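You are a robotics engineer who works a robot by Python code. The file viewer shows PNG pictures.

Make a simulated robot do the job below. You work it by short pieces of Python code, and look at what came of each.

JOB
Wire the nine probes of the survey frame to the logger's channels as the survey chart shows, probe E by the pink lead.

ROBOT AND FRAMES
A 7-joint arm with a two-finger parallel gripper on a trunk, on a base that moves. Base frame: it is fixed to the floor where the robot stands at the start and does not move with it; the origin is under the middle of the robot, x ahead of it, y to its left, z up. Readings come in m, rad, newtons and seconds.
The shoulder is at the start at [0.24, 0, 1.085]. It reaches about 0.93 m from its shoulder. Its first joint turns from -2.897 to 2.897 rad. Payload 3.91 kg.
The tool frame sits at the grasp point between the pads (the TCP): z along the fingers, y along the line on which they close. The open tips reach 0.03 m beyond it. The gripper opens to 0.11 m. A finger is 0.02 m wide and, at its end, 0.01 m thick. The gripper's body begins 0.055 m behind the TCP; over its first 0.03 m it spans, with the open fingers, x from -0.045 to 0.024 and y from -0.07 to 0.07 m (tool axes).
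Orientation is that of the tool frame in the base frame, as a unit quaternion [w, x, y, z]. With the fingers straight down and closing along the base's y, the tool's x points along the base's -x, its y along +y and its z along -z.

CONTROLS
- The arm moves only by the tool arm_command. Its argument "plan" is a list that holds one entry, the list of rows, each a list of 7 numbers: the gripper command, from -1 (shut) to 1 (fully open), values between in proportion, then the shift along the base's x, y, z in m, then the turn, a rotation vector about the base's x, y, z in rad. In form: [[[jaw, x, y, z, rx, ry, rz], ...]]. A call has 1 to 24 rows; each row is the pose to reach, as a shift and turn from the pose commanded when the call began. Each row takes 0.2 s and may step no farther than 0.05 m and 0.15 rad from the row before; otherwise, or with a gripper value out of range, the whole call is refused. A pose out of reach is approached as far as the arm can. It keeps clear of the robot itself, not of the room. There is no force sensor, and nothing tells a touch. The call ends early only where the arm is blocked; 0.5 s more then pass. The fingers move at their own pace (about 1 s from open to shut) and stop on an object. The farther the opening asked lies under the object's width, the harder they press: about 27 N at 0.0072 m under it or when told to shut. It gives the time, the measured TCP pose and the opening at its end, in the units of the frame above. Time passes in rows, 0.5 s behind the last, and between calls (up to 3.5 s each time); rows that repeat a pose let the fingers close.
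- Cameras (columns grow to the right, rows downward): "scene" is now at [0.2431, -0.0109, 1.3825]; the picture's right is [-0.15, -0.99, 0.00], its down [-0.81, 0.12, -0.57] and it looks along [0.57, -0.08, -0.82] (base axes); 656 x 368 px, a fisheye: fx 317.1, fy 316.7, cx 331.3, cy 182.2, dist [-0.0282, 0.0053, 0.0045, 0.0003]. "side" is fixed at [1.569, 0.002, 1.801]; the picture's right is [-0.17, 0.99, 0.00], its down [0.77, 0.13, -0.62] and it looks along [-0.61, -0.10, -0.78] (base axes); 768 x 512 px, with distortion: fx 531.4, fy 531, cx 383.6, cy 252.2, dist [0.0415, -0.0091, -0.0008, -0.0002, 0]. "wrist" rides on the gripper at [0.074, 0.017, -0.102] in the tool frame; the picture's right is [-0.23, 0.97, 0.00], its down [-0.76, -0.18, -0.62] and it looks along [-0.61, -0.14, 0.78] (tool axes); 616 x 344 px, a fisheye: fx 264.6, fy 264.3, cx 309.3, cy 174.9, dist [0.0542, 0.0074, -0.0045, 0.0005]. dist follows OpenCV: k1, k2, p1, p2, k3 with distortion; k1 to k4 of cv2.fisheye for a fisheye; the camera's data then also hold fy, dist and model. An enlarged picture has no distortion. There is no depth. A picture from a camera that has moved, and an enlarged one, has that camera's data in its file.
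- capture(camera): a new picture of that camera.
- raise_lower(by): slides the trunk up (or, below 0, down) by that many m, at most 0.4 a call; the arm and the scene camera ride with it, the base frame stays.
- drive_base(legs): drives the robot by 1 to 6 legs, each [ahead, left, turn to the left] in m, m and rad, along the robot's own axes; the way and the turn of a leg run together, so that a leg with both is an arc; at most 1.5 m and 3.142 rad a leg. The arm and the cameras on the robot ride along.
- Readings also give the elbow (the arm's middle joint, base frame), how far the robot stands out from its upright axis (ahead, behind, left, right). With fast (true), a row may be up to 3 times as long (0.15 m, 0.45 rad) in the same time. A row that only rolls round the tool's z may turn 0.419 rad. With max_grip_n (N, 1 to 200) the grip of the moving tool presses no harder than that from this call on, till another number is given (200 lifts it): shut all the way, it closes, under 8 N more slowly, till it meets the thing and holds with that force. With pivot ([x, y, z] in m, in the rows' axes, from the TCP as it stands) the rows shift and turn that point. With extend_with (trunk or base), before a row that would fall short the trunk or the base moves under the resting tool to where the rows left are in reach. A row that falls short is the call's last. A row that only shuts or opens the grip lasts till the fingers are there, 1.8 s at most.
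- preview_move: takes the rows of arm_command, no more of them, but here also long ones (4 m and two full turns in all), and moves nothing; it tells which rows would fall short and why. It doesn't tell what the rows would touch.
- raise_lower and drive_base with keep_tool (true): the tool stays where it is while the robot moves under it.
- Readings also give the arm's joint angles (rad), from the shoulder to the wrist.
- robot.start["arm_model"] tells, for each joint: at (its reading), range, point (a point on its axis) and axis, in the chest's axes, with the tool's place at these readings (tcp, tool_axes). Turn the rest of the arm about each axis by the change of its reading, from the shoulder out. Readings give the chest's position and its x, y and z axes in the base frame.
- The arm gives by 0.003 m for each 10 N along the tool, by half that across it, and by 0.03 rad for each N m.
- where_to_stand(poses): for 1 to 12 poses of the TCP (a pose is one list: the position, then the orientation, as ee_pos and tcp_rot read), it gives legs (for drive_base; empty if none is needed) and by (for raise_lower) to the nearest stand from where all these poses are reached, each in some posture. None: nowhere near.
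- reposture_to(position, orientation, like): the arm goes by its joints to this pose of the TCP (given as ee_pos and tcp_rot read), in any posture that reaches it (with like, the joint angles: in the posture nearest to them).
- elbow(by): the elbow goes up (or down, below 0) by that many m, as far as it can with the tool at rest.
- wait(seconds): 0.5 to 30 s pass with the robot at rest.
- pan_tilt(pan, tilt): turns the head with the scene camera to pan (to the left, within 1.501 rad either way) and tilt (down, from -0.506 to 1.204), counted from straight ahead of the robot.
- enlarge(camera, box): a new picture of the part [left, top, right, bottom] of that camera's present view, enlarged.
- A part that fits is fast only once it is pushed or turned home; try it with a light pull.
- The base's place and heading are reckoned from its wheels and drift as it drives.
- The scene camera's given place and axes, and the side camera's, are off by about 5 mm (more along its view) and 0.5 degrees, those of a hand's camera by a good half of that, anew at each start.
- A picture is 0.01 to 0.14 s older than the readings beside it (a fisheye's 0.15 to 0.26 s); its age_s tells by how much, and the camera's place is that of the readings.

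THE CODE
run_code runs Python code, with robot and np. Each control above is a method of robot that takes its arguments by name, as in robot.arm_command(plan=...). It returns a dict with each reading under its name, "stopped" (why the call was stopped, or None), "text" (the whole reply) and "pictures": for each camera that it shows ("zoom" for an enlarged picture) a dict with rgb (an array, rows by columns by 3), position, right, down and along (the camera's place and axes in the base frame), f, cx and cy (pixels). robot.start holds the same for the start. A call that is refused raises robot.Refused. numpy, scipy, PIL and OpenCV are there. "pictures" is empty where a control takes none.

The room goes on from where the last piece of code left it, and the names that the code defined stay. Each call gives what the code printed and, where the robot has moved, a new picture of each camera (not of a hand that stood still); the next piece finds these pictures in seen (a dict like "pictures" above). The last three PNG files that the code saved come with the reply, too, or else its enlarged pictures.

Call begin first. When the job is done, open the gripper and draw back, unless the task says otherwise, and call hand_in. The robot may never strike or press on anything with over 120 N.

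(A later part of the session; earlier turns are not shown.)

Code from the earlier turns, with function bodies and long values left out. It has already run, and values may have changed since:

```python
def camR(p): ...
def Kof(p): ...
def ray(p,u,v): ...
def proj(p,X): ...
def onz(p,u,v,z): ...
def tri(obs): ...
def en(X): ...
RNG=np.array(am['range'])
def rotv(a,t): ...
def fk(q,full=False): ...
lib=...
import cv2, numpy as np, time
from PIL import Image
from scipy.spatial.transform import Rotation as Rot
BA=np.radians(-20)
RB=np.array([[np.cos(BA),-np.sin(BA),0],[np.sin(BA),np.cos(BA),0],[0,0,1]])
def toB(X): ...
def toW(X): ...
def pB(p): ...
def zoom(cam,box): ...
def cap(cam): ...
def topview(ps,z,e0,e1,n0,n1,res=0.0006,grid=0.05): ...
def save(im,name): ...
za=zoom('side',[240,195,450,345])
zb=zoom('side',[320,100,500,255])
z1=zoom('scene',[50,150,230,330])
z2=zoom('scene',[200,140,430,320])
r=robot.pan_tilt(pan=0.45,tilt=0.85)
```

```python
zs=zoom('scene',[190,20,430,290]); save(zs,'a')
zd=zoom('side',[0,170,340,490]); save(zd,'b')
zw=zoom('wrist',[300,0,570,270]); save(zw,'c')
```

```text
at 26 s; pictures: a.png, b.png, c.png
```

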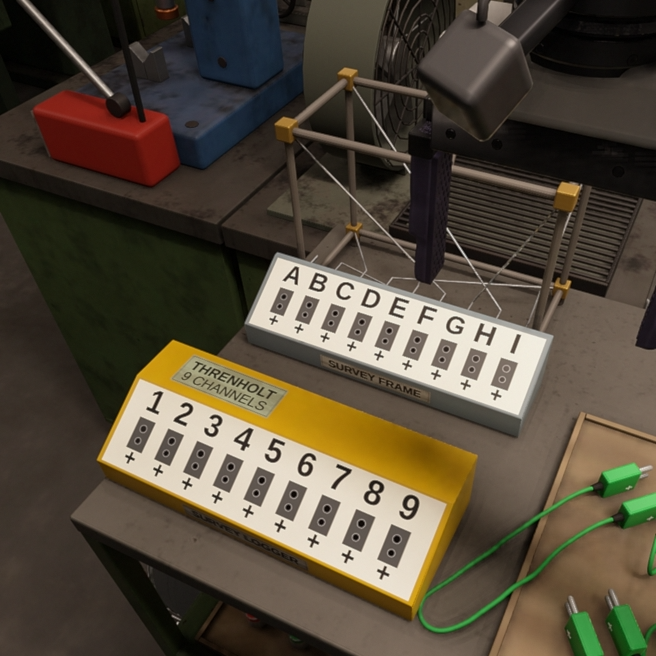

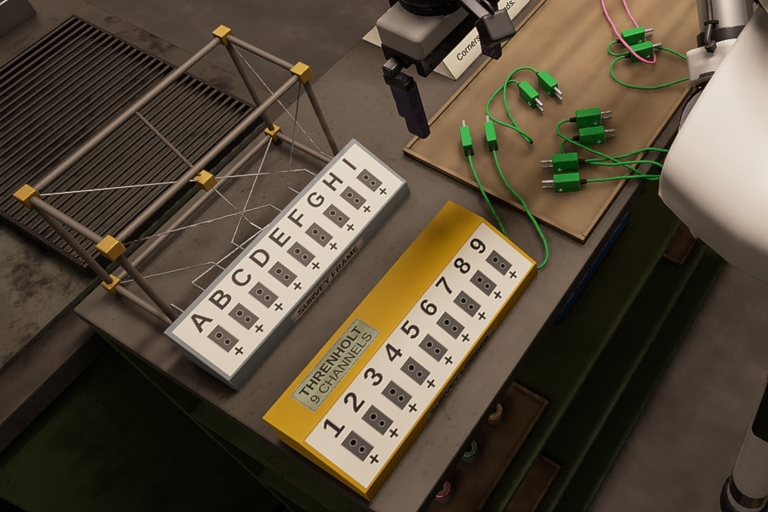

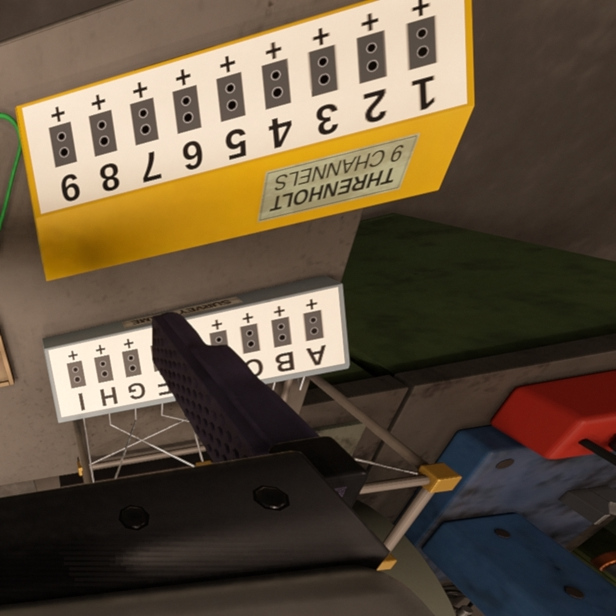

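```python
pts={'L_front_9':((411,597),(536,264),(22,108)),
'L_front_1':((101,460),(366,487),None),
'L_top_9':((448,502),(483,223),(41,213)),
'L_top_1':((139,379),(304,444),(468,105)),
'L_back_9':((477,456),(450,202),(47,280)),
'L_back_1':((173,341),(263,417),(438,191)),
's9':((396,546),(499,262),(63,144)),
's1':((141,436),(357,446),(422,43)),
'sI':((505,374),(369,180),(76,374)),
'sA':((283,302),(224,339),(314,325)),
'F_front_I':((520,417),(406,183),(48,348)),
'F_front_A':((247,323),(229,378),(339,287)),
'F_top_I':((550,337),(354,141),(61,418)),
'F_top_A':((278,256),(168,332),(345,368)),
'cubeFA':((287,128),(110,246),(437,477)),
'cubeFI':((568,195),(300,71),None),
'cubeBA':((348,78),(27,195),None)}
for k,(a,b,c) in pts.items():
    s=''
    X,res=tri([(zs,*a),(zd,*b)]); s+=f'{k:10s} sc-side {X} {res[0]}'
    if c: X,res=tri([(zs,*a),(zw,*c)]); s+=f'  sc-wr {X} {res[0]}'
    print(s)
```

```text
L_front_9  sc-side [1.0884 0.1966 0.9283] 0.0059  sc-wr [1.0857 0.1959 0.9416] 0.0004
L_front_1  sc-side [1.3813 0.1951 0.9332] 0.0012
L_top_9    sc-side [1.0888 0.1289 0.9646] 0.0048  sc-wr [1.0857 0.131  0.9768] 0.0004
L_top_1    sc-side [1.3832 0.1289 0.969 ] 0.0031  sc-wr [1.3816 0.1265 0.9701] 0.0011
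L_back_9   sc-side [1.0841 0.0788 0.9657] 0.0047  sc-wr [1.0816 0.0783 0.9728] 0.0006
L_back_1   sc-side [1.3836 0.0782 0.9727] 0.0025  sc-wr [1.3847 0.0744 0.9708] 0.0009
s9         sc-side [1.1135 0.1665 0.9416] 0.0029  sc-wr [1.1111 0.1682 0.9515] 0.0002
s1         sc-side [1.3567 0.1666 0.9468] 0.0017  sc-wr [1.354  0.1663 0.9494] 0.0009
sI         sc-side [ 1.0975 -0.0375  0.9462] 0.0046  sc-wr [ 1.0947 -0.0357  0.9544] 0.0002
sA         sc-side [ 1.3381 -0.0344  0.9489] 0.0044  sc-wr [ 1.3317 -0.0315  0.9576] 0.0005
F_front_I  sc-side [ 1.0706 -0.0065  0.9295] 0.0054  sc-wr [ 1.0691 -0.0081  0.9349] 0.0006
F_front_A  sc-side [ 1.3658 -0.0058  0.9334] 0.0033  sc-wr [ 1.3646 -0.0093  0.9333] 0.0015
F_top_I    sc-side [ 1.0708 -0.0761  0.9713] 0.0052  sc-wr [ 1.0688 -0.0744  0.9785] 0.0009
F_top_A    sc-side [ 1.3652 -0.0746  0.9725] 0.0036  sc-wr [ 1.3703 -0.0862  0.9661] 0.0008
cubeFA     sc-side [ 1.3472 -0.0921  1.1069] 0.0041  sc-wr [ 1.3433 -0.0916  1.1091] 0.0022
cubeFI     sc-side [ 1.0874 -0.0959  1.1038] 0.005
cubeBA     sc-side [ 1.3473 -0.2109  1.1071] 0.0044
at 26 s; pictures: none, as the robot has not moved
```

```python
lib2 = r'''
class St: pass
if 'G' not in globals(): G=St()
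def q2R(q): return Rot.from_quat([q[1],q[2],q[3],q[0]]).as_matrix()
def R2q(R):
    q=Rot.from_matrix(R).as_quat(); return [float(q[3]),float(q[0]),float(q[1]),float(q[2])]
def rv(R): return Rot.from_matrix(R).as_rotvec()
def Rv(v): return Rot.from_rotvec(v).as_matrix()
def unit(v): v=np.asarray(v,float); return v/np.linalg.norm(v)
def upd(r,sync=False):
    G.r=r; G.mp=toB(r['ee_pos']); G.mR=RB.T@q2R(r['tcp_rot']); G.q=np.array(r['joint angles']); G.w=r['width']
    G.cp=toB(r['chest position']); G.cR=RB.T@np.array(r['chest axes']).T
    if sync: G.p=G.mp.copy(); G.R=G.mR.copy()
def stat(): print('t',G.r['clock'],'p',G.mp,'err_mm',((G.mp-G.p)*1e3).round(1),'rot_deg',np.degrees(rv(G.mR@G.R.T)).round(2),'w',G.w,'q',G.q.round(2),'elb',toB(G.r['elbow']).round(2),'chestz',round(G.cp[2],3))
def jaw(w): return float(np.clip(2*w/0.11-1,-1,1))
def toolR(a,u,phi):
    a=unit(a);u=unit(u);f=np.radians(phi); z=np.sin(f)*a-np.cos(f)*u; x=np.cos(f)*a+np.sin(f)*u
    return np.array([x,np.cross(z,x),z]).T
def yawv(deg): return np.array([np.cos(np.radians(deg)),np.sin(np.radians(deg)),0.])
UP=np.array([0,0,1.])
def path(wps,step=0.03,rstep=0.12,p0=None,R0=None,piv=0.0):
    p=G.p if p0 is None else p0; R=G.R if R0 is None else R0; out=[]
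    for wp in wps:
        p1=p if wp[0] is None else np.asarray(wp[0],float); R1=R if wp[1] is None else wp[1]
        d=rv(R1@R.T); n=max(1,int(np.ceil(max(np.linalg.norm(p1-p)/step,np.linalg.norm(d)/rstep)-1e-9)))
        t0=p+R[:,2]*piv; t1=p1+R1[:,2]*piv
        for i in range(1,n+1):
            Ri=Rv(d*i/n)@R; out.append((t0+(t1-t0)*i/n-Ri[:,2]*piv,Ri))
        p,R=p1,R1
    return out
def rows_of(ps,j):
    return [[j]+[float(x) for x in toW(p-G.p)]+[float(x) for x in toW(rv(R@G.R.T))] for p,R in ps]
def run(ps,w=None,**kw):
    if w is not None: G.jw=w
    while ps:
        n=min(24,len(ps))
        while n>1 and max(np.linalg.norm(rv(R@G.R.T)) for _,R in ps[:n])>2.9: n-=1
        ch,ps=ps[:n],ps[n:]
        r=robot.arm_command(plan=[rows_of(ch,jaw(G.jw))],**kw)
        G.p,G.R=ch[-1][0].copy(),ch[-1][1].copy(); upd(r)
        if r['stopped']:
            print('STOPPED',r['stopped']); upd(r,True); stat(); raise RuntimeError('stopped')
    return r
def go(p=None,R=None,w=None,step=0.03,rstep=0.12,piv=0.0,**kw): return run(path([(p,R)],step,rstep,piv=piv),w,**kw)
def gos(wps,w=None,step=0.03,rstep=0.12,piv=0.0,**kw): return run(path(wps,step,rstep,piv=piv),w,**kw)
def grip(w,n=1,**kw): return run([(G.p,G.R)]*n,w,**kw)
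def prev(wps):
    ps=[(G.p if p is None else np.asarray(p,float),G.R if R is None else R) for p,R in wps]
    return robot.preview_move(plan=[rows_of(ps,jaw(G.jw))])['text']
def ik(p,R,q0,cp=None,cR=None,it=60,qref=None):
    cp=G.cp if cp is None else cp; cR=G.cR if cR is None else cR
    pl=cR.T@(p-cp); Rl=cR.T@R; q=np.array(q0,float)
    for i in range(it):
        x,Rt,P,A=fk(q,True); er=np.r_[pl-x,0.3*rv(Rl@Rt.T)]
        if np.linalg.norm(er)<1e-5: break
        J=np.r_[np.cross(A,x-P).T,0.3*A.T]
        w=np.clip(np.minimum(q-RNG[:,0],RNG[:,1]-q)/0.3,0.05,1)
        dq=w*(J.T@np.linalg.solve((J*w)@J.T+1e-5*np.eye(6),er)); dq*=min(1,0.3/max(1e-9,abs(dq).max()))
        q=np.clip(q+dq,RNG[:,0],RNG[:,1])
    return q,np.linalg.norm(er)
def sim(wps,q0=None,cp=None,cR=None,p0=None,R0=None):
    q=G.q if q0 is None else q0; p=G.p if p0 is None else p0; R=G.R if R0 is None else R0
    c=G.cp if cp is None else cp; C=G.cR if cR is None else cR
    for wp in wps:
        ps=path([wp],0.03,0.12,p,R); me=0
        for p,R in ps: q,er=ik(p,R,q,cp,cR); me=max(me,er)
        P=fk(q,True)[2]@C.T+c
        print(p.round(3),'q',q.round(2),'err',round(me,4),'elb',P[3].round(2),'wr',P[5].round(2))
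    return q
'''
exec(lib2)
upd(r,True); G.jw=0.11; stat()
NRM=np.array([0,0.5,0.866]); USL=np.array([0,-0.866,0.5])
Rins=lambda phi: toolR(-NRM,USL,phi)
Rvert=lambda yaw: toolR(yawv(yaw),UP,0)
print(G.R)
cp2=G.cp+[0,0,0.08]
for cp in (G.cp,cp2):
    print('chest',cp)
    sim([([1.1,0.1,1.15],Rvert(0)),([1.2,0.1,1.15],Rvert(-90)),([1.354,0.175,0.99],Rins(55)),([1.354,0.187,0.985],Rins(90)),([1.335,-0.015,0.99],Rins(90)),([1.095,-0.015,0.99],Rins(90)),([1.11,0.175,0.99],Rins(55)),([1.11,0.187,0.985],Rins(90)),([1.07,0.103,0.985],toolR([1,0,0],UP,85))],cp=cp)
```

```text
t 26.4 p [1.0584 0.1123 1.1924] err_mm [0. 0. 0.] rot_deg [0. 0. 0.] w 0.11 q [ 1.04  2.09 -0.88  2.07 -0.76  1.82 -1.81] elb [0.73 0.22 1.28] chestz 1.084
[[ 0.0036  1.     -0.0005]
 [ 1.     -0.0036  0.0028]
 [ 0.0028 -0.0005 -1.    ]]
chest [0.977  0.4946 1.0845]
[1.1  0.1  1.15] q [ 0.96  2.16 -1.03  2.1  -0.8   1.65 -0.23] err 0.0 elb [0.76 0.2  1.3 ] wr [1.1  0.1  1.35]
[1.2  0.1  1.15] q [ 0.58  2.16 -1.15  1.97 -0.86  1.67  1.55] err 0.0 elb [0.84 0.13 1.3 ] wr [1.2  0.1  1.35]
[1.354 0.175 0.99 ] q [ 0.01  2.15 -1.67  1.96 -0.96  1.26  1.82] err 0.0 elb [1.01 0.09 1.28] wr [1.35 0.16 1.19]
[1.354 0.187 0.985] q [-0.19  2.16 -1.66  2.17 -1.51  1.53  2.32] err 0.0 elb [1.07 0.11 1.28] wr [1.35 0.29 1.16]
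[ 1.335 -0.015  0.99 ] q [ 0.07  2.15 -1.79  1.89 -1.59  1.31  1.83] err 0.0 elb [0.99 0.09 1.28] wr [1.33 0.09 1.17]
[ 1.095 -0.015  0.99 ] q [ 0.89  2.16 -1.53  2.36 -1.67  1.15  1.61] err 0.0 elb [0.77 0.18 1.29] wr [1.09 0.09 1.17]
[1.11  0.175 0.99 ] q [ 0.92  2.15 -1.31  2.5  -0.93  1.25  1.54] err 0.0 elb [0.76 0.19 1.29] wr [1.11 0.16 1.19]
[1.11  0.187 0.985] q [ 0.86  2.16 -1.11  2.57 -1.44  1.38  2.12] err 0.1315 elb [0.78 0.18 1.3 ] wr [1.13 0.22 1.22]
[1.07  0.103 0.985] q [ 1.67  0.76 -1.56  2.41 -1.    1.17 -0.89] err 0.4398 elb [0.73 0.38 0.82] wr [0.87 0.1  1.  ]
chest [0.977  0.4946 1.1645]
[1.1  0.1  1.15] q [ 0.97  2.16 -1.2   2.26 -0.89  1.45 -0.22] err 0.0 elb [0.75 0.2  1.38] wr [1.1  0.1  1.35]
[1.2  0.1  1.15] q [ 0.59  2.16 -1.31  2.11 -0.94  1.46  1.56] err 0.0 elb [0.84 0.13 1.37] wr [1.2  0.1  1.35]
[1.354 0.175 0.99 ] q [-0.08  2.14 -1.89  2.01 -1.03  1.06  1.83] err 0.0 elb [1.03 0.09 1.35] wr [1.35 0.16 1.19]
[1.354 0.187 0.985] q [-0.32  2.16 -1.93  2.19 -1.62  1.35  2.45] err 0.0 elb [1.1  0.11 1.36] wr [1.35 0.29 1.16]
[ 1.335 -0.015  0.99 ] q [-0.05  2.16 -2.04  1.92 -1.67  1.13  1.96] err 0.0 elb [1.02 0.09 1.35] wr [1.33 0.09 1.17]
[ 1.095 -0.015  0.99 ] q [ 0.75  2.16 -1.83  2.39 -1.92  1.03  1.82] err 0.0 elb [0.79 0.15 1.36] wr [1.09 0.09 1.17]
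[1.11  0.175 0.99 ] q [ 0.78  2.16 -1.63  2.56 -1.17  1.05  1.63] err 0.0 elb [0.79 0.16 1.36] wr [1.11 0.16 1.19]
[1.11  0.187 0.985] q [ 0.65  2.16 -1.59  2.57 -1.86  1.34  2.37] err 0.1727 elb [0.82 0.14 1.37] wr [1.14 0.18 1.2 ]
[1.07  0.103 0.985] q [-1.22 -0.54  1.32  2.32 -1.17  1.38 -1.03] err 0.4412 elb [0.8  0.42 0.85] wr [0.87 0.1  1.  ]
at 26 s; pictures: none, as the robot has not moved
```

```python
r=robot.drive_base(legs=[[0.0,-0.285,0.0],[0,0,np.radians(48)]])
upd(r,True); stat(); print(r['robot x, y, heading'], r['stopped'], toB(list(r['robot x, y, heading'][:2])+[0]), r['stands out'])
r=robot.pan_tilt(pan=-0.35,tilt=0.75)
upd(r,True); print(G.cp, G.cp+G.cR@[0.1,0,0])
```

```text
t 31.3 p [1.1324 0.3439 1.1915] err_mm [0. 0. 0.] rot_deg [0. 0. 0.] w 0.11 q [ 1.04  2.09 -0.88  2.07 -0.76  1.82 -1.81] elb [0.84 0.17 1.28] chestz 1.086
[0.8655, 0.3606, -1.087] None [0.69   0.6349 0.    ] [0.567, 0.34, 0.34, 0.34]
[0.795  0.5406 1.0861] [0.8689 0.4732 1.0861]
at 33 s; pictures: scene, wrist, side
```

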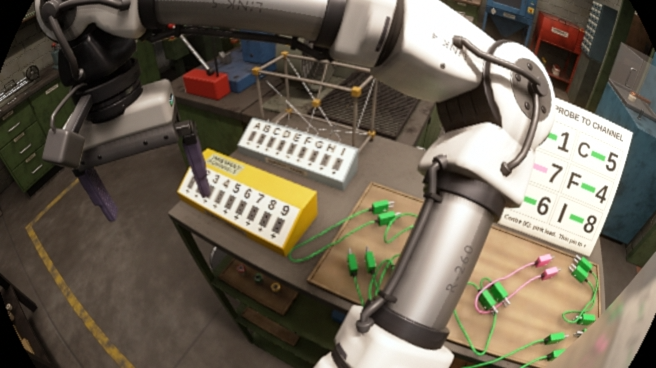

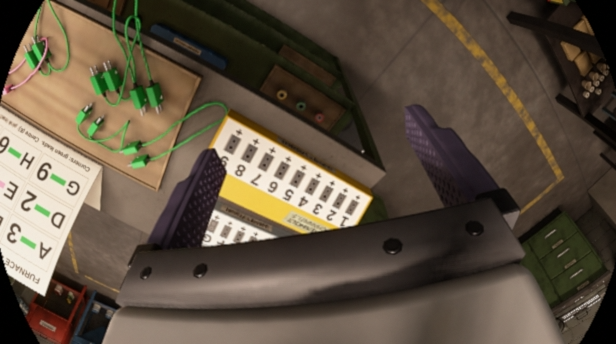

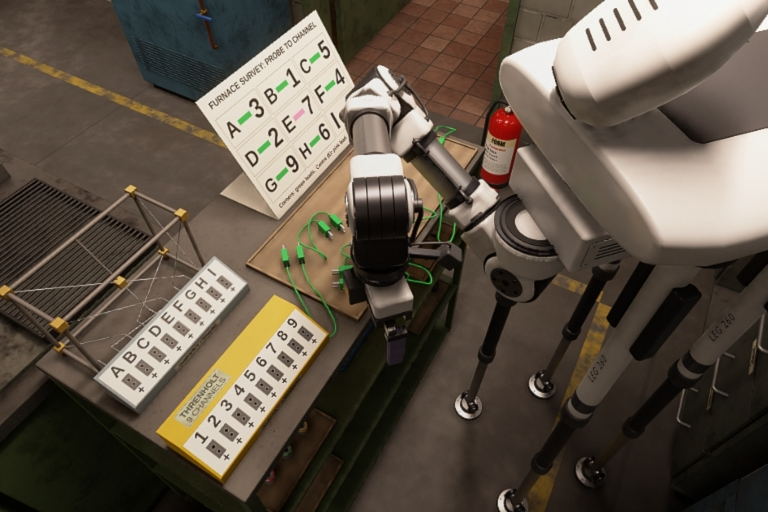

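```python
W1=[([1.18,0.25,1.17],Rvert(45)),([1.22,0.22,1.15],Rvert(-45)),([1.23,0.21,1.10],Rins(65))]
sim(W1+[([1.354,0.175,0.99],Rins(55)),([1.354,0.187,0.985],Rins(90)),([1.335,-0.015,0.99],Rins(90)),([1.095,-0.015,0.99],Rins(90)),([1.11,0.175,0.99],Rins(55)),([1.11,0.187,0.985],Rins(90))])
print(prev(W1))
gos(W1); stat()
save(zoom('wrist',[130,0,500,240]),'a')
```

```text
[1.18 0.25 1.17] q [ 1.07  2.16 -1.15  1.89 -0.87  1.72 -0.52] err 0.0 elb [0.83 0.18 1.3 ] wr [1.18 0.25 1.37]
[1.22 0.22 1.15] q [ 0.96  2.16 -1.3   1.77 -0.93  1.68  0.98] err 0.0 elb [0.87 0.18 1.3 ] wr [1.22 0.22 1.35]
[1.23 0.21 1.1 ] q [ 0.94  2.16 -1.4   1.86 -1.04  1.57  1.8 ] err 0.0 elb [0.87 0.18 1.29] wr [1.23 0.23 1.3 ]
[1.354 0.175 0.99 ] q [ 0.52  2.08 -1.9   1.43 -0.91  1.35  1.57] err 0.0 elb [1.   0.18 1.25] wr [1.35 0.16 1.19]
[1.354 0.187 0.985] q [ 0.42  2.16 -1.93  1.72 -1.49  1.4   2.04] err 0.0 elb [1.02 0.21 1.28] wr [1.35 0.29 1.16]
[ 1.335 -0.015  0.99 ] q [ 0.51  2.12 -2.14  1.33 -1.41  1.19  1.56] err 0.0 elb [1.   0.18 1.26] wr [1.33 0.09 1.17]
[ 1.095 -0.015  0.99 ] q [ 1.29  2.16 -1.76  1.98 -1.63  1.15  1.59] err 0.0 elb [0.77 0.19 1.28] wr [1.09 0.09 1.17]
[1.11  0.175 0.99 ] q [ 1.31  2.15 -1.58  2.13 -0.97  1.27  1.54] err 0.0 elb [0.76 0.19 1.28] wr [1.11 0.16 1.19]
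[1.11  0.187 0.985] q [ 1.22  2.16 -1.5   2.44 -1.6   1.41  2.11] err 0.0 elb [0.79 0.19 1.29] wr [1.11 0.29 1.16]
would fall short: row 2, 3 (row 2: joint 6, 7 at its end (1 is at the shoulder); short by 0.024 m and 2.059 rad; another posture of the arm reaches the last pose; with extend_with the robot looks for a place from which the rows are in reach)
t 40.6 p [1.2314 0.2082 1.0981] err_mm [ 1.4 -1.8 -1.9] rot_deg [ 0.17 -0.11  0.12] w 0.11 q [ 0.89  1.99 -1.29  1.85 -1.17  1.72  1.87] elb [0.88 0.15 1.24] chestz 1.086
at 41 s; pictures: scene, wrist, side, a.png
```

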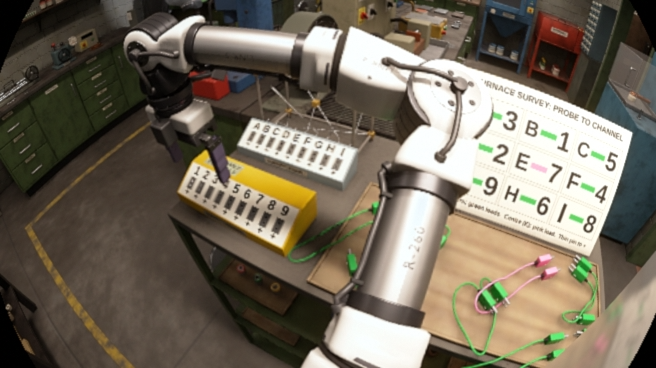

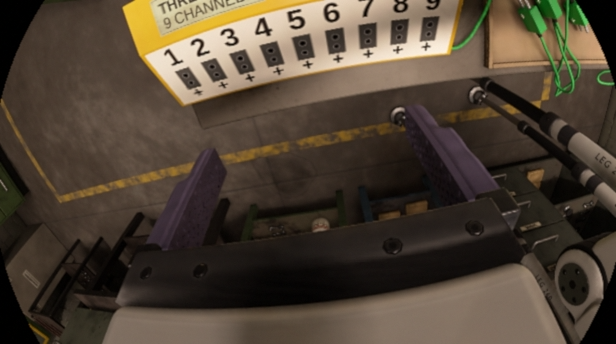

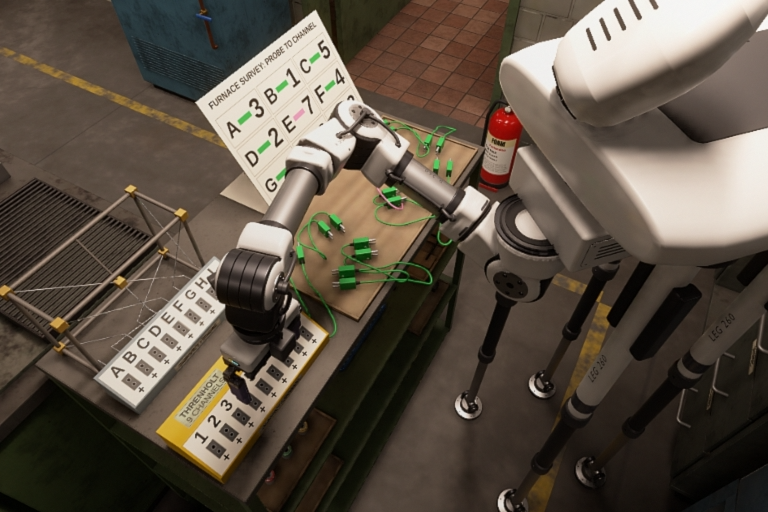

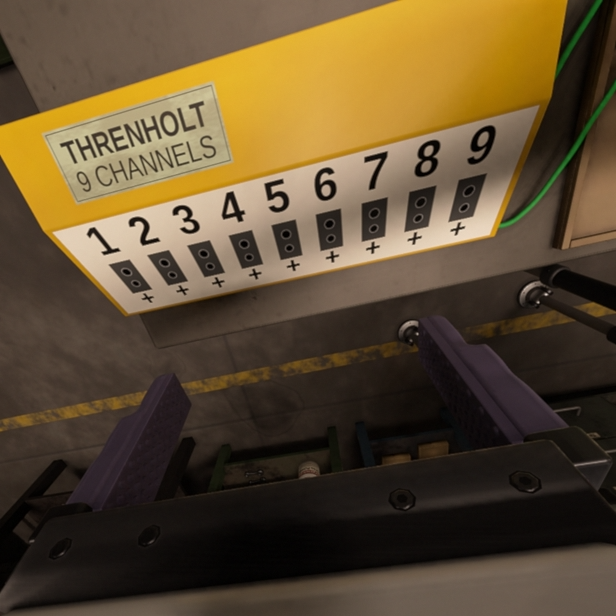

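```python
lib3 = r'''
def look(cam,X,rad,base=None,asp=None):
    b=base if base is not None else cap(cam); X=np.asarray(X,float)
    u,v=proj(b,X)[0]; d=np.linalg.norm(X-b['position']); h=max(b['f']*rad/d,20)
    H,W=b['rgb'].shape[:2]; hx=h; hy=h*(asp if asp else H/W)
    return zoom(cam,[max(0,u-hx),max(0,v-hy),min(W,u+hx),min(H,v+hy)])
def rectify(p,O,ax,ay,hx,hy,res):
    W=int(round(2*hx/res))+1; H=int(round(2*hy/res))+1
    x,y=np.meshgrid(-hx+np.arange(W)*res,hy-np.arange(H)*res)
    X=O+x.reshape(-1,1)*ax+y.reshape(-1,1)*ay
    uv=proj(p,X).reshape(H,W,2).astype(np.float32)
    return cv2.remap(p['rgb'],uv[...,0],uv[...,1],cv2.INTER_LINEAR)
'''
exec(lib3)
b=cap('wrist'); 
O=np.array([1.232,0.167,0.950])
zz=look('wrist',O,0.06,b)
print({k:(v if k!='rgb' else v.shape) for k,v in zz.items()})
save(zz,'a')
save(rectify(zz,O,np.array([-1.,0,0]),USL,0.06,0.03,0.0001),'b')
print(G.mR.T@(b['position']-G.mp), G.mR.T@camR(b))
```

```text
{'position': array([1.2143, 0.143 , 1.2084]), 'right': array([-0.9735,  0.2277, -0.0213]), 'down': array([0.1774, 0.8105, 0.5583]), 'along': array([ 0.1443,  0.5397, -0.8293]), 'f': 1170.0, 'cx': 340.8, 'cy': 946.6, 'age_s': 0.184, 'rgb': (616, 616, 3)}
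[ 0.0743  0.017  -0.1044] [[-0.2305 -0.7603 -0.6074]
 [ 0.973  -0.1801 -0.1439]
 [ 0.0001 -0.6243  0.7812]]
at 41 s; pictures: a.png, b.png
```

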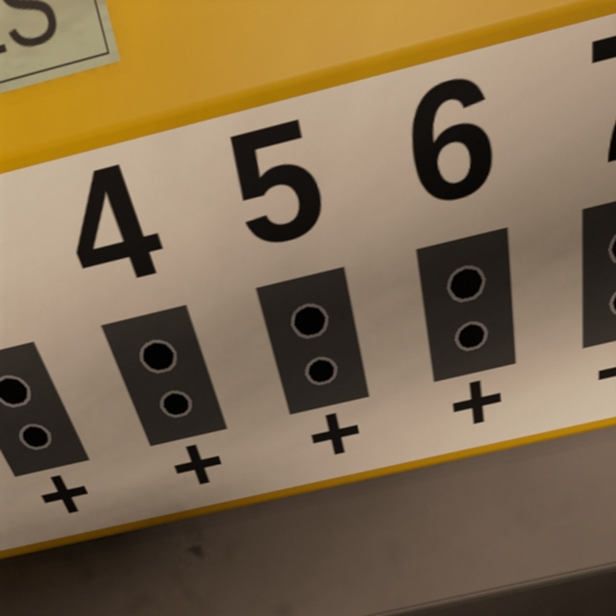

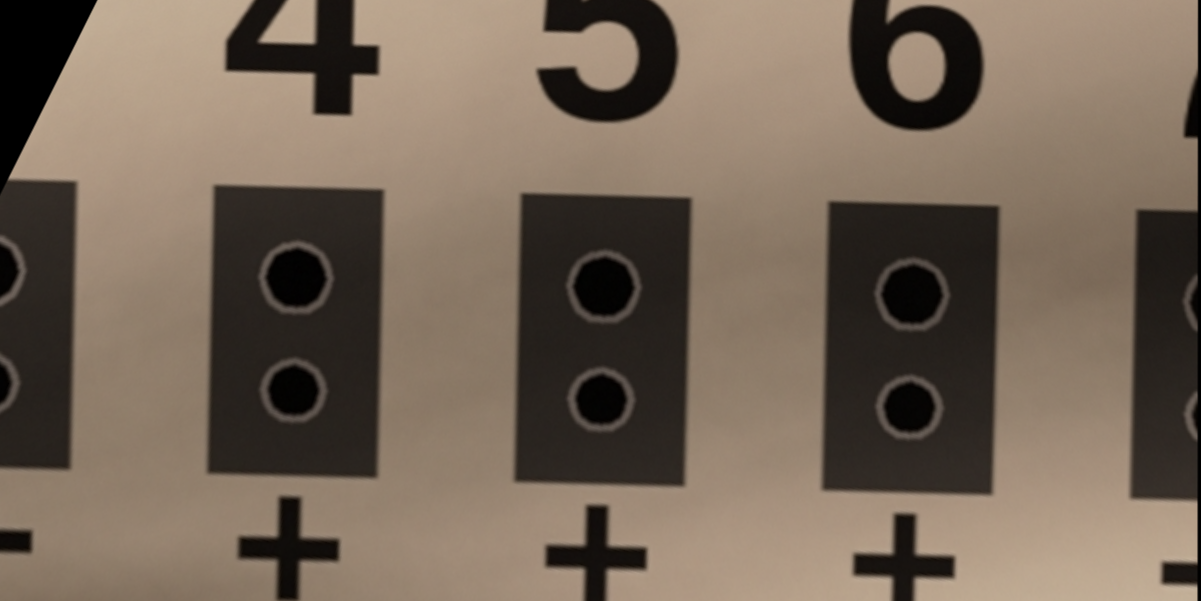

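```python
lib4 = r'''
from scipy.optimize import least_squares
PITCH=0.030; HS=0.011
def panelR(yaw=0,t=30): return Rv([0,0,np.radians(yaw)])@np.array([[-1,0,0],[0,-np.cos(np.radians(t)),np.sin(np.radians(t))],[0,np.sin(np.radians(t)),np.cos(np.radians(t))]]).T
def holeL(k,h): return np.array([(k-4)*PITCH,(HS/2 if h==0 else -HS/2),0.])   # k 0..8, h 0 thick 1 thin
def _ring(rd,ro,res,half):
    n=int(round(half/res)); y,x=np.mgrid[-n:n+1,-n:n+1]*res; r=np.hypot(x,y)
    t=np.full(r.shape,0.35,np.float32); t[r<ro]=0.9; t[r<rd]=0.0
    return cv2.GaussianBlur(t,(0,0),0.00018/res)
def _sock(res):
    nx=int(0.013/res); ny=int(0.016/res); y,x=np.mgrid[-ny:ny+1,-nx:nx+1]*res; y=-y
    t=np.ones(x.shape,np.float32); t[(abs(x)<0.0083)&(abs(y)<0.014)]=0.25
    for yy,rd,ro in ((HS/2,0.0029,0.0035),(-HS/2,0.0024,0.003)):
        r=np.hypot(x,y-yy); t[r<ro]=0.55; t[r<rd]=0
    return cv2.GaussianBlur(t,(0,0),0.0003/res)
def peak(m):
    _,s,_,(x,y)=cv2.minMaxLoc(m); dx=dy=0
    if 0<x<m.shape[1]-1 and 0<y<m.shape[0]-1:
        dx=0.5*(m[y,x-1]-m[y,x+1])/(m[y,x-1]-2*m[y,x]+m[y,x+1]-1e-12); dy=0.5*(m[y-1,x]-m[y+1,x])/(m[y-1,x]-2*m[y,x]+m[y+1,x]-1e-12)
    else: s=0
    return s,x+dx-(m.shape[1]-1)/2,-(y+dy-(m.shape[0]-1)/2)
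def gray(im): return im.astype(np.float32).mean(2)
def inview(p,X,mg=3):
    uv=proj(p,X); h,w=p['rgb'].shape[:2]; c=(np.atleast_2d(X)-p['position'])@p['along']
    return (uv[:,0]>mg)&(uv[:,0]<w-mg)&(uv[:,1]>mg)&(uv[:,1]<h-mg)&(c>0)
def find_holes(zs,O,Rp,search=0.008,thr=0.72,ks=range(9)):
    out=[]; T=_sock(0.0002); TR=[_ring(0.0029,0.0035,0.0001,0.0047),_ring(0.0024,0.003,0.0001,0.0042)]
    offs={}; best={}
    for k in ks:
        C=O+Rp@np.array([(k-4)*PITCH,0,0]); cand=[]
        for p in zs:
            if inview(p,np.array([C+Rp@[sx*0.006,sy*0.011,0] for sx in(-1,1) for sy in(-1,1)])).all():
                u,v=proj(p,C)[0]; h,w=p['rgb'].shape[:2]; cand.append((min(u,w-u,v,h-v)/p['f'],id(p),p))
        if not cand: continue
        p=max(cand,key=lambda c:c[0])[2]; best[k]=p
        g=gray(rectify(p,C,Rp[:,0],Rp[:,1],0.013+search,0.016+search,0.0002))
        s,x,y=peak(cv2.matchTemplate(g,T,cv2.TM_CCOEFF_NORMED))
        if s>0.75: offs[k]=np.array([x,y])*0.0002
    for k,p in best.items():
        if k in offs: o=offs[k]
        elif offs: o=offs[min(offs,key=lambda j:abs(j-k))]
        else: o=np.zeros(2)
        for h in (0,1):
            C=O+Rp@(holeL(k,h)+[o[0],o[1],0]); hf=(0.0047,0.0042)[h]+0.0015
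            g=gray(rectify(p,C,Rp[:,0],Rp[:,1],hf,hf,0.0001))
            s,x,y=peak(cv2.matchTemplate(g,TR[h],cv2.TM_CCOEFF_NORMED))
            if s>thr:
                X=C+Rp@[x*1e-4,y*1e-4,0]; out.append((k,h,unit(X-p['position']),s))
    return out
def view_panel(name,cam='wrist',b=None,search=0.008,ks=range(9),groups=(1,4,7),rad=0.055):
    O,Rp=G.pan[name]; b=b if b is not None else cap(cam); zs=[]
    for k in groups:
        C=O+Rp@[(k-4)*PITCH,0,0]
        if inview(b,C,12)[0]: zs.append(look(cam,C,rad,b,asp=0.8))
    hs=find_holes(zs,O,Rp,search,ks=ks); Rc=camR(b)
    return dict(name=name,cam=cam,cp=b['position'].copy(),cR=Rc,holes=[(k,h,Rc.T@d,s) for k,h,d,s in hs],mp=G.mp.copy(),mR=G.mR.copy(),p=G.p.copy(),R=G.R.copy(),q=G.q.copy(),chest=G.cp.copy())
'''
exec(lib4)
G.pan={'L':(np.array([1.232,0.167,0.950]),panelR(-1.5)),'F':(np.array([1.213,-0.034,0.955]),panelR(-1.5))}
t0=time.time(); v=view_panel('L'); print(time.time()-t0)
print([(k,h,round(s,2)) for k,h,d,s in v['holes']])
views=[v]
W2=[([1.23,0.19,1.04],Rins(60)),([1.30,0.20,1.04],Rins(85)),([1.17,0.20,1.04],Rins(80)),([1.23,0.19,1.05],Rv([0,0,0.6])@Rins(60)),([1.25,0.19,1.05],Rv([0,0,-0.5])@Rins(60))]
for p,R in W2:
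    go(p,R); stat(); v=view_panel('L'); views.append(v); print(len(v['holes']), G.R.T@(v['cp']-G.p))
```

```text
4.627409219741821
[(0, 0, 0.94), (0, 1, 0.87), (1, 0, 0.95), (1, 1, 0.88), (2, 0, 0.95), (2, 1, 0.88), (3, 0, 0.94), (3, 1, 0.88), (4, 0, 0.95), (4, 1, 0.88), (5, 0, 0.94), (5, 1, 0.88), (6, 0, 0.93), (6, 1, 0.89), (7, 0, 0.93), (7, 1, 0.89), (8, 0, 0.92), (8, 1, 0.9)]
t 41.8 p [1.2302 0.1907 1.041 ] err_mm [0.2 0.7 1. ] rot_deg [ 0.22 -0.29 -0.04] w 0.11 q [ 0.91  1.87 -1.37  1.87 -1.22  1.66  1.83] elb [0.88 0.13 1.2 ] chestz 1.086
11 [ 0.0731  0.017  -0.1027]
t 43.2 p [1.3004 0.1986 1.0405] err_mm [ 0.4 -1.4  0.5] rot_deg [-0.02 -0.1   0.01] w 0.11 q [ 0.65  1.99 -1.51  1.85 -1.55  1.7   2.01] elb [0.96 0.16 1.23] chestz 1.084
15 [ 0.0728  0.0163 -0.1028]
t 44.6 p [1.1685 0.1998 1.0398] err_mm [-1.5 -0.2 -0.2] rot_deg [-0.   -0.03  0.16] w 0.11 q [ 1.05  1.94 -1.31  2.2  -1.44  1.7   2.  ] elb [0.83 0.14 1.22] chestz 1.085
15 [ 0.0747  0.0189 -0.1021]
t 46.2 p [1.2309 0.191  1.0532] err_mm [0.9 1.  3.2] rot_deg [-0.03 -0.11  0.16] w 0.11 q [ 0.89  1.83 -1.3   1.85 -1.25  1.75  1.25] elb [0.88 0.12 1.18] chestz 1.084
8 [ 0.0743  0.0155 -0.1061]
t 48.5 p [1.2508 0.1898 1.0501] err_mm [ 0.8 -0.2  0.1] rot_deg [-0.07  0.09 -0.13] w 0.11 q [ 0.86  1.96 -1.43  1.79 -1.16  1.61  2.3 ] elb [0.89 0.14 1.23] chestz 1.084
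11 [ 0.0727  0.016  -0.1018]
at 49 s; pictures: scene, wrist, side, 068_zoom.png, 071_zoom.png, 072_zoom.png
```

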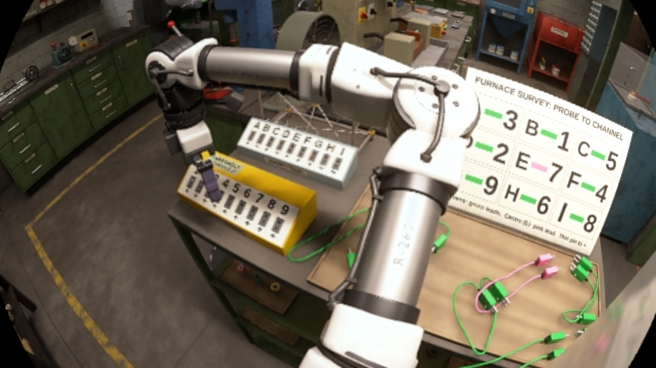

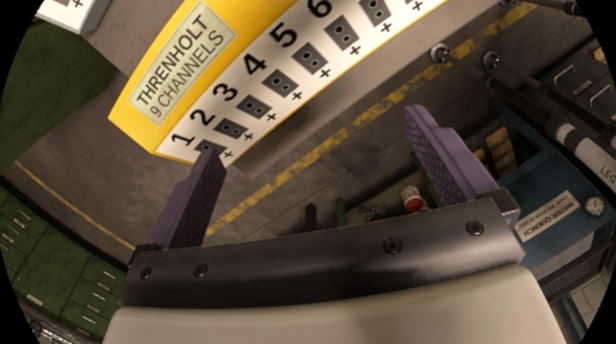

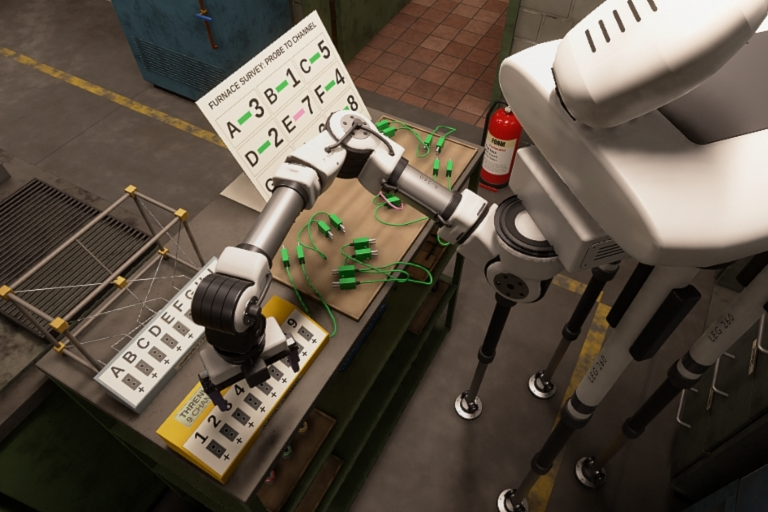

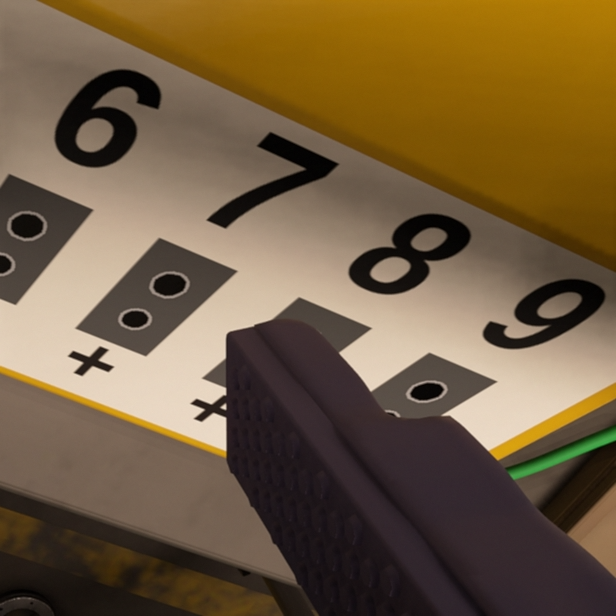

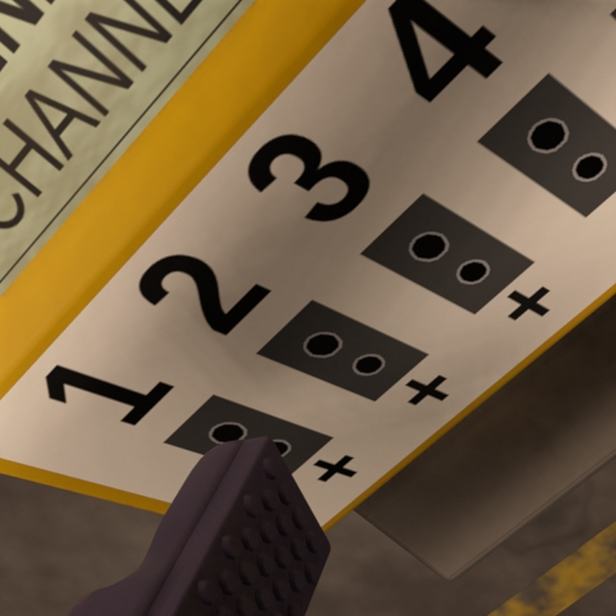

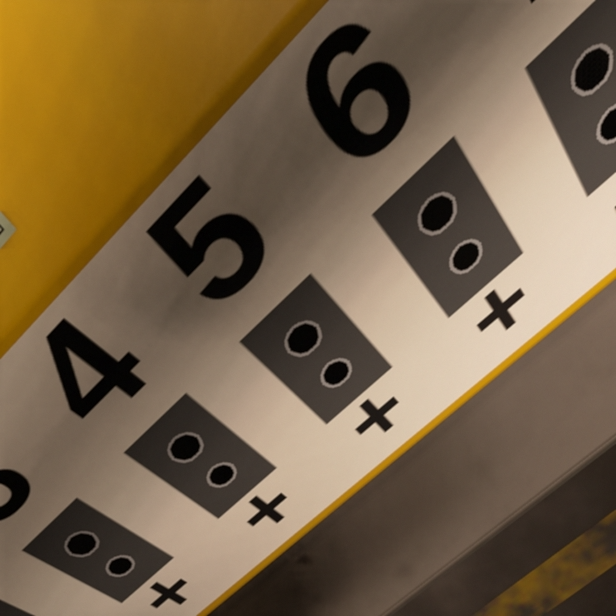

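```python
W3=[([1.23,0.12,1.08],Rins(90)),([1.28,0.02,1.04],Rins(90)),([1.15,0.02,1.04],Rins(90)),([1.21,0.04,1.06],Rv(NRM*0.6)@Rins(95)),([1.21,0.04,1.06],Rv(-NRM*0.6)@Rins(95)),([1.21,0.05,1.08],Rv(USL*0.35)@Rins(90)),([1.21,0.05,1.08],Rv(-USL*0.3)@Rins(90))]
for i,(p,R) in enumerate(W3):
    go(p,R); stat(); v=view_panel('F' if i else 'L'); views.append(v); print(len(v['holes']))
save(cap('wrist'),'a')
def BAfit(views,prior='cmd',sp=0.0007,sr=0.003):
    def unpack(x):
        t=np.array([0.074,0.017,-0.102])+x[0:3]; Rc=Rv(x[3:6])@RC0
        pans={n:(G.pan[n][0]+x[6+6*i:9+6*i],Rv(x[9+6*i:12+6*i])@G.pan[n][1]) for i,n in enumerate('LF')}
        return t,Rc,pans,x[18],x[19]
    def res(x):
        t,Rc,pans,s1,s2=unpack(x); out=[]
        for i,v in enumerate(views):
            d=x[20+6*i:26+6*i]; p0,R0=(v['p'],v['R']) if prior=='cmd' else (v['mp'],v['mR'])
            R=Rv(d[3:])@R0; p=p0+d[:3]; c=p+R@t; C=R@Rc; O,Rp=pans[v['name']]
            for k,h,dd,s in v['holes']:
                X=O+Rp@(holeL(k,h)*[1+s1,1+s2,1]); y=C.T@(X-c); out+=list((y-dd*(y@dd))/0.0001)
            out+=list(d[:3]/sp)+list(d[3:]/sr)
        out+=list(x[0:3]/0.003)+list(x[3:6]/0.005)
        return np.array(out)
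    s=least_squares(res,np.zeros(20+6*len(views)),loss='soft_l1',x_scale=0.001)
    return s,unpack(s.x)
RC0=Rot.from_matrix(np.array([v['mR'].T@v['cR'] for v in views])).mean().as_matrix()
print(RC0, np.mean([v['mR'].T@(v['cp']-v['mp']) for v in views],0))
for pr in ('cmd','meas'):
    s,(t,Rc,pans,s1,s2)=BAfit(views,pr)
    print(pr,'cost',s.cost,'t',t,'rot',np.degrees(s.x[3:6]),s1,s2)
    for n in 'LF': print(n,pans[n][0],pans[n][1][:,0],pans[n][1][:,2])
    print((s.x[20:].reshape(-1,6)*[1e3,1e3,1e3,57.3,57.3,57.3]).round(2))
```

```text
t 50.2 p [1.2315 0.1236 1.0795] err_mm [ 1.5  3.6 -0.5] rot_deg [ 0.06 -0.04  0.29] w 0.11 q [ 0.91  1.98 -1.39  1.92 -1.63  1.74  1.83] elb [0.88 0.14 1.23] chestz 1.087
12
t 51.4 p [1.2822 0.02   1.04  ] err_mm [2.2 0.  0. ] rot_deg [0.13 0.   0.11] w 0.11 q [ 0.78  1.9  -1.56  1.58 -1.76  1.61  1.61] elb [0.92 0.13 1.2 ] chestz 1.087
18
t 52.8 p [1.153  0.019  1.0406] err_mm [ 3.  -1.   0.6] rot_deg [ 0.03 -0.33  0.2 ] w 0.11 q [ 1.17  1.9  -1.44  1.92 -1.74  1.58  1.6 ] elb [0.79 0.14 1.21] chestz 1.086
18
t 54.5 p [1.2121 0.0389 1.0606] err_mm [ 2.1 -1.1  0.6] rot_deg [-0.01 -0.07  0.01] w 0.11 q [ 1.02  1.93 -1.44  1.88 -1.79  1.61  1.08] elb [0.84 0.14 1.21] chestz 1.084
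15
t 56.9 p [1.2105 0.0396 1.0608] err_mm [ 0.5 -0.4  0.8] rot_deg [-0.22 -0.21  0.18] w 0.11 q [ 0.96  1.85 -1.41  1.83 -1.85  1.78  2.27] elb [0.86 0.13 1.19] chestz 1.085
15
t 58.6 p [1.2127 0.0496 1.0815] err_mm [ 2.7 -0.4  1.5] rot_deg [ 0.11 -0.18  0.31] w 0.11 q [ 1.16  1.76 -1.25  1.98 -1.8   1.46  1.59] elb [0.79 0.13 1.16] chestz 1.085
16
t 60.1 p [1.2111 0.0505 1.0799] err_mm [ 1.1  0.5 -0.1] rot_deg [-0.32  0.1   0.21] w 0.11 q [ 0.82  1.98 -1.52  1.64 -1.66  1.93  1.65] elb [0.91 0.14 1.23] chestz 1.085
18
[[-0.2277 -0.7614 -0.607 ]
 [ 0.9737 -0.1777 -0.1424]
 [ 0.0006 -0.6235  0.7819]] [ 0.0736  0.0169 -0.1024]
cmd cost 61.692957153588225 t [ 0.076   0.0171 -0.1006] rot [-0.3795  0.17    0.6024] 0.004705009520932168 0.005648742525662875
L [1.2294 0.1678 0.9517] [-0.9998  0.0191  0.0005] [0.01   0.5023 0.8646]
F [ 1.2108 -0.0357  0.9514] [-1.      0.0072 -0.0015] [0.0023 0.5018 0.865 ]
[[ 0.4  -0.35  0.04  0.   -0.01  0.8 ]
 [-0.19  1.17  0.28  0.06 -0.09 -0.05]
 [ 0.44 -0.32 -0.07 -0.03 -0.02 -0.15]
 [-0.56 -0.47 -0.28 -0.07 -0.27  0.17]
 [-0.15 -0.18  1.29 -0.05  0.16 -0.38]
 [-0.31 -0.12 -0.   -0.03  0.02  0.83]
 [ 0.38  3.86 -1.03  0.11  0.11 -0.37]
 [ 0.12  1.14 -0.74  0.12  0.14 -0.16]
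 [ 1.83 -0.89 -0.06 -0.06 -0.26 -0.02]
 [ 0.51 -0.77 -0.86 -0.01 -0.04 -0.11]
 [-0.74  0.17  0.09  0.02  0.32  0.66]
 [-0.11  0.33  0.99 -0.02  0.09 -0.71]
 [-0.98  0.01  0.58 -0.05 -0.85  0.2 ]]
meas cost 59.07382125533758 t [ 0.0755  0.0171 -0.1018] rot [-0.5344  0.1484  0.5478] 0.0012399911404020003 0.0019890083132843564
L [1.2295 0.1683 0.9537] [-0.9998  0.0181  0.0018] [0.0106 0.5006 0.8656]
F [ 1.2122 -0.0349  0.9535] [-1.      0.0055 -0.0009] [0.0019 0.5015 0.8651]
[[-0.27  0.68  2.16  0.08  0.02  0.69]
 [ 0.17  0.22 -0.26  0.01  0.01 -0.04]
 [ 0.49  0.48 -0.13  0.04 -0.01 -0.09]
 [ 1.74 -0.74  0.34 -0.09 -0.38  0.07]
 [-0.41 -0.65 -1.53 -0.04  0.11 -0.57]
 [-0.55 -0.07  0.16 -0.03 -0.05  0.98]
 [-0.18 -0.04 -0.12  0.02  0.13 -0.56]
 [-0.38  0.68 -0.12  0.06  0.03 -0.14]
 [ 0.86 -0.49  0.03 -0.05 -0.06 -0.09]
 [ 0.46  0.08 -0.99  0.06 -0.06  0.01]
 [ 0.27  0.03 -0.13  0.02  0.41  0.61]
 [-0.42  0.08  0.34 -0.03  0.15 -0.89]
 [-0.66 -0.3   0.65 -0.08 -1.08  0.13]]
at 60 s; pictures: scene, wrist, side, a.png
```

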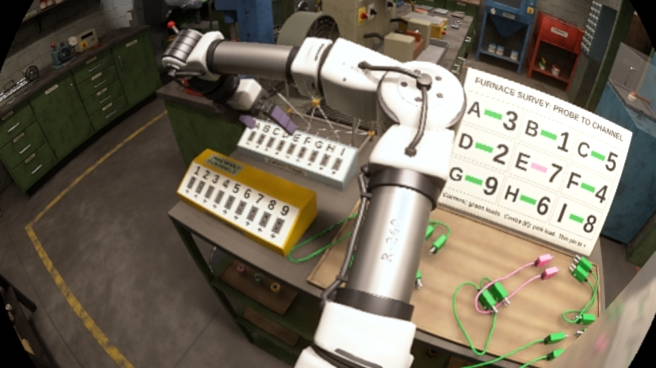

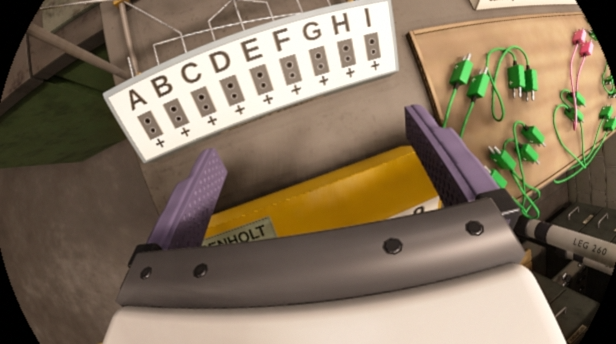

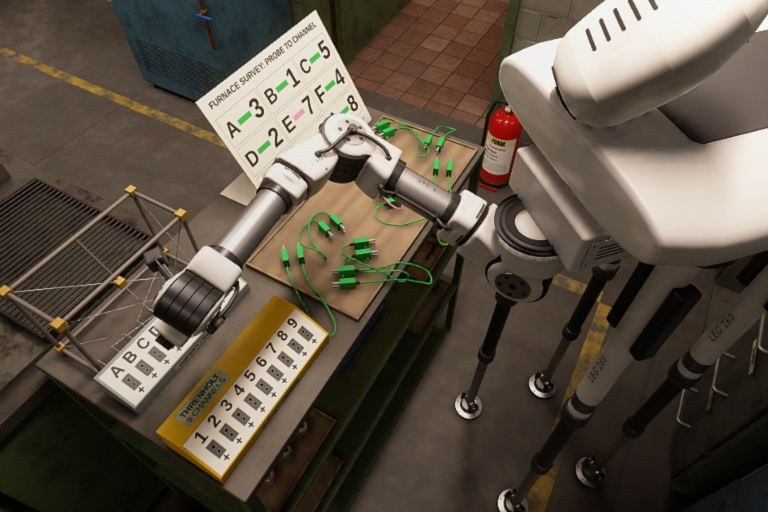

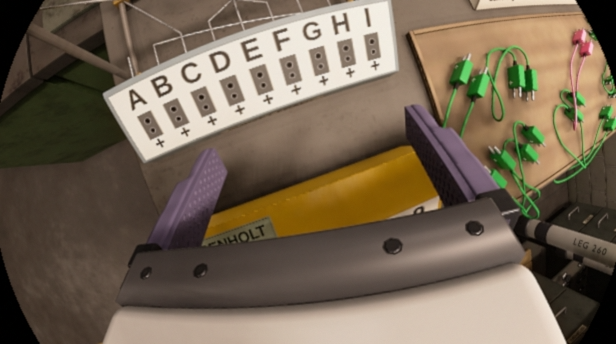

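```python
s,(t,Rc,pans,s1,s2)=BAfit(views,'meas',0.001,0.006)
print(t,np.degrees(s.x[3:6]),s1,s2)
G.het,G.heR=t,Rc; G.pan=pans
go([1.21,0.10,1.10],Rins(80))
def toolpic(p,b):
    # picture expressed in the tool frame, by the calibrated mount
    q=dict(p); C=G.heR@camR(b).T@camR(p); q['position']=G.het.copy(); q['right'],q['down'],q['along']=C.T; return q
FP=[]
for w in (0.08,0.04,0.016):
    grip(w,2); robot.wait(seconds=0.5); b=cap('wrist'); bt=toolpic(b,b); ims=[]
    for sg in (-1,1):
        u,v=proj(bt,[0.005,sg*(w/2+0.003),0.02])[0]
        zz=zoom('wrist',[u-50,v-50,u+50,v+50]); FP.append((w,G.w,sg,toolpic(zz,b))); 
    print(G.w)
def draw(p,segs,col=(255,255,0),im=None,th=1):
    im=p['rgb'].copy() if im is None else im
    for a,b in segs:
        uv=proj(p,np.linspace(a,b,8 if p.get('model') else 2)); cv2.polylines(im,[np.round(uv*16).astype(np.int32)],False,col,th,cv2.LINE_AA,4)
    return im
ims=[]
for w,wm,sg,p in FP:
    y=sg*w/2; c=[np.array(x) for x in ([0.01,y,-0.01],[0.01,y,0.03],[-0.01,y,0.03],[-0.01,y,-0.01])]
    ims.append(draw(p,list(zip(c[:-1],c[1:]))))
save(np.hstack(ims[0:2]),'a'); save(np.hstack(ims[2:4]),'b'); save(ims[4],'c')
```

```text
[ 0.0756  0.0173 -0.1015] [-0.4018  0.1038  0.3491] 0.0005281368697377703 0.0013022618505189566
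0.0802
0.0399
0.016
at 66 s; pictures: scene, wrist, side, a.png, b.png, c.png
```

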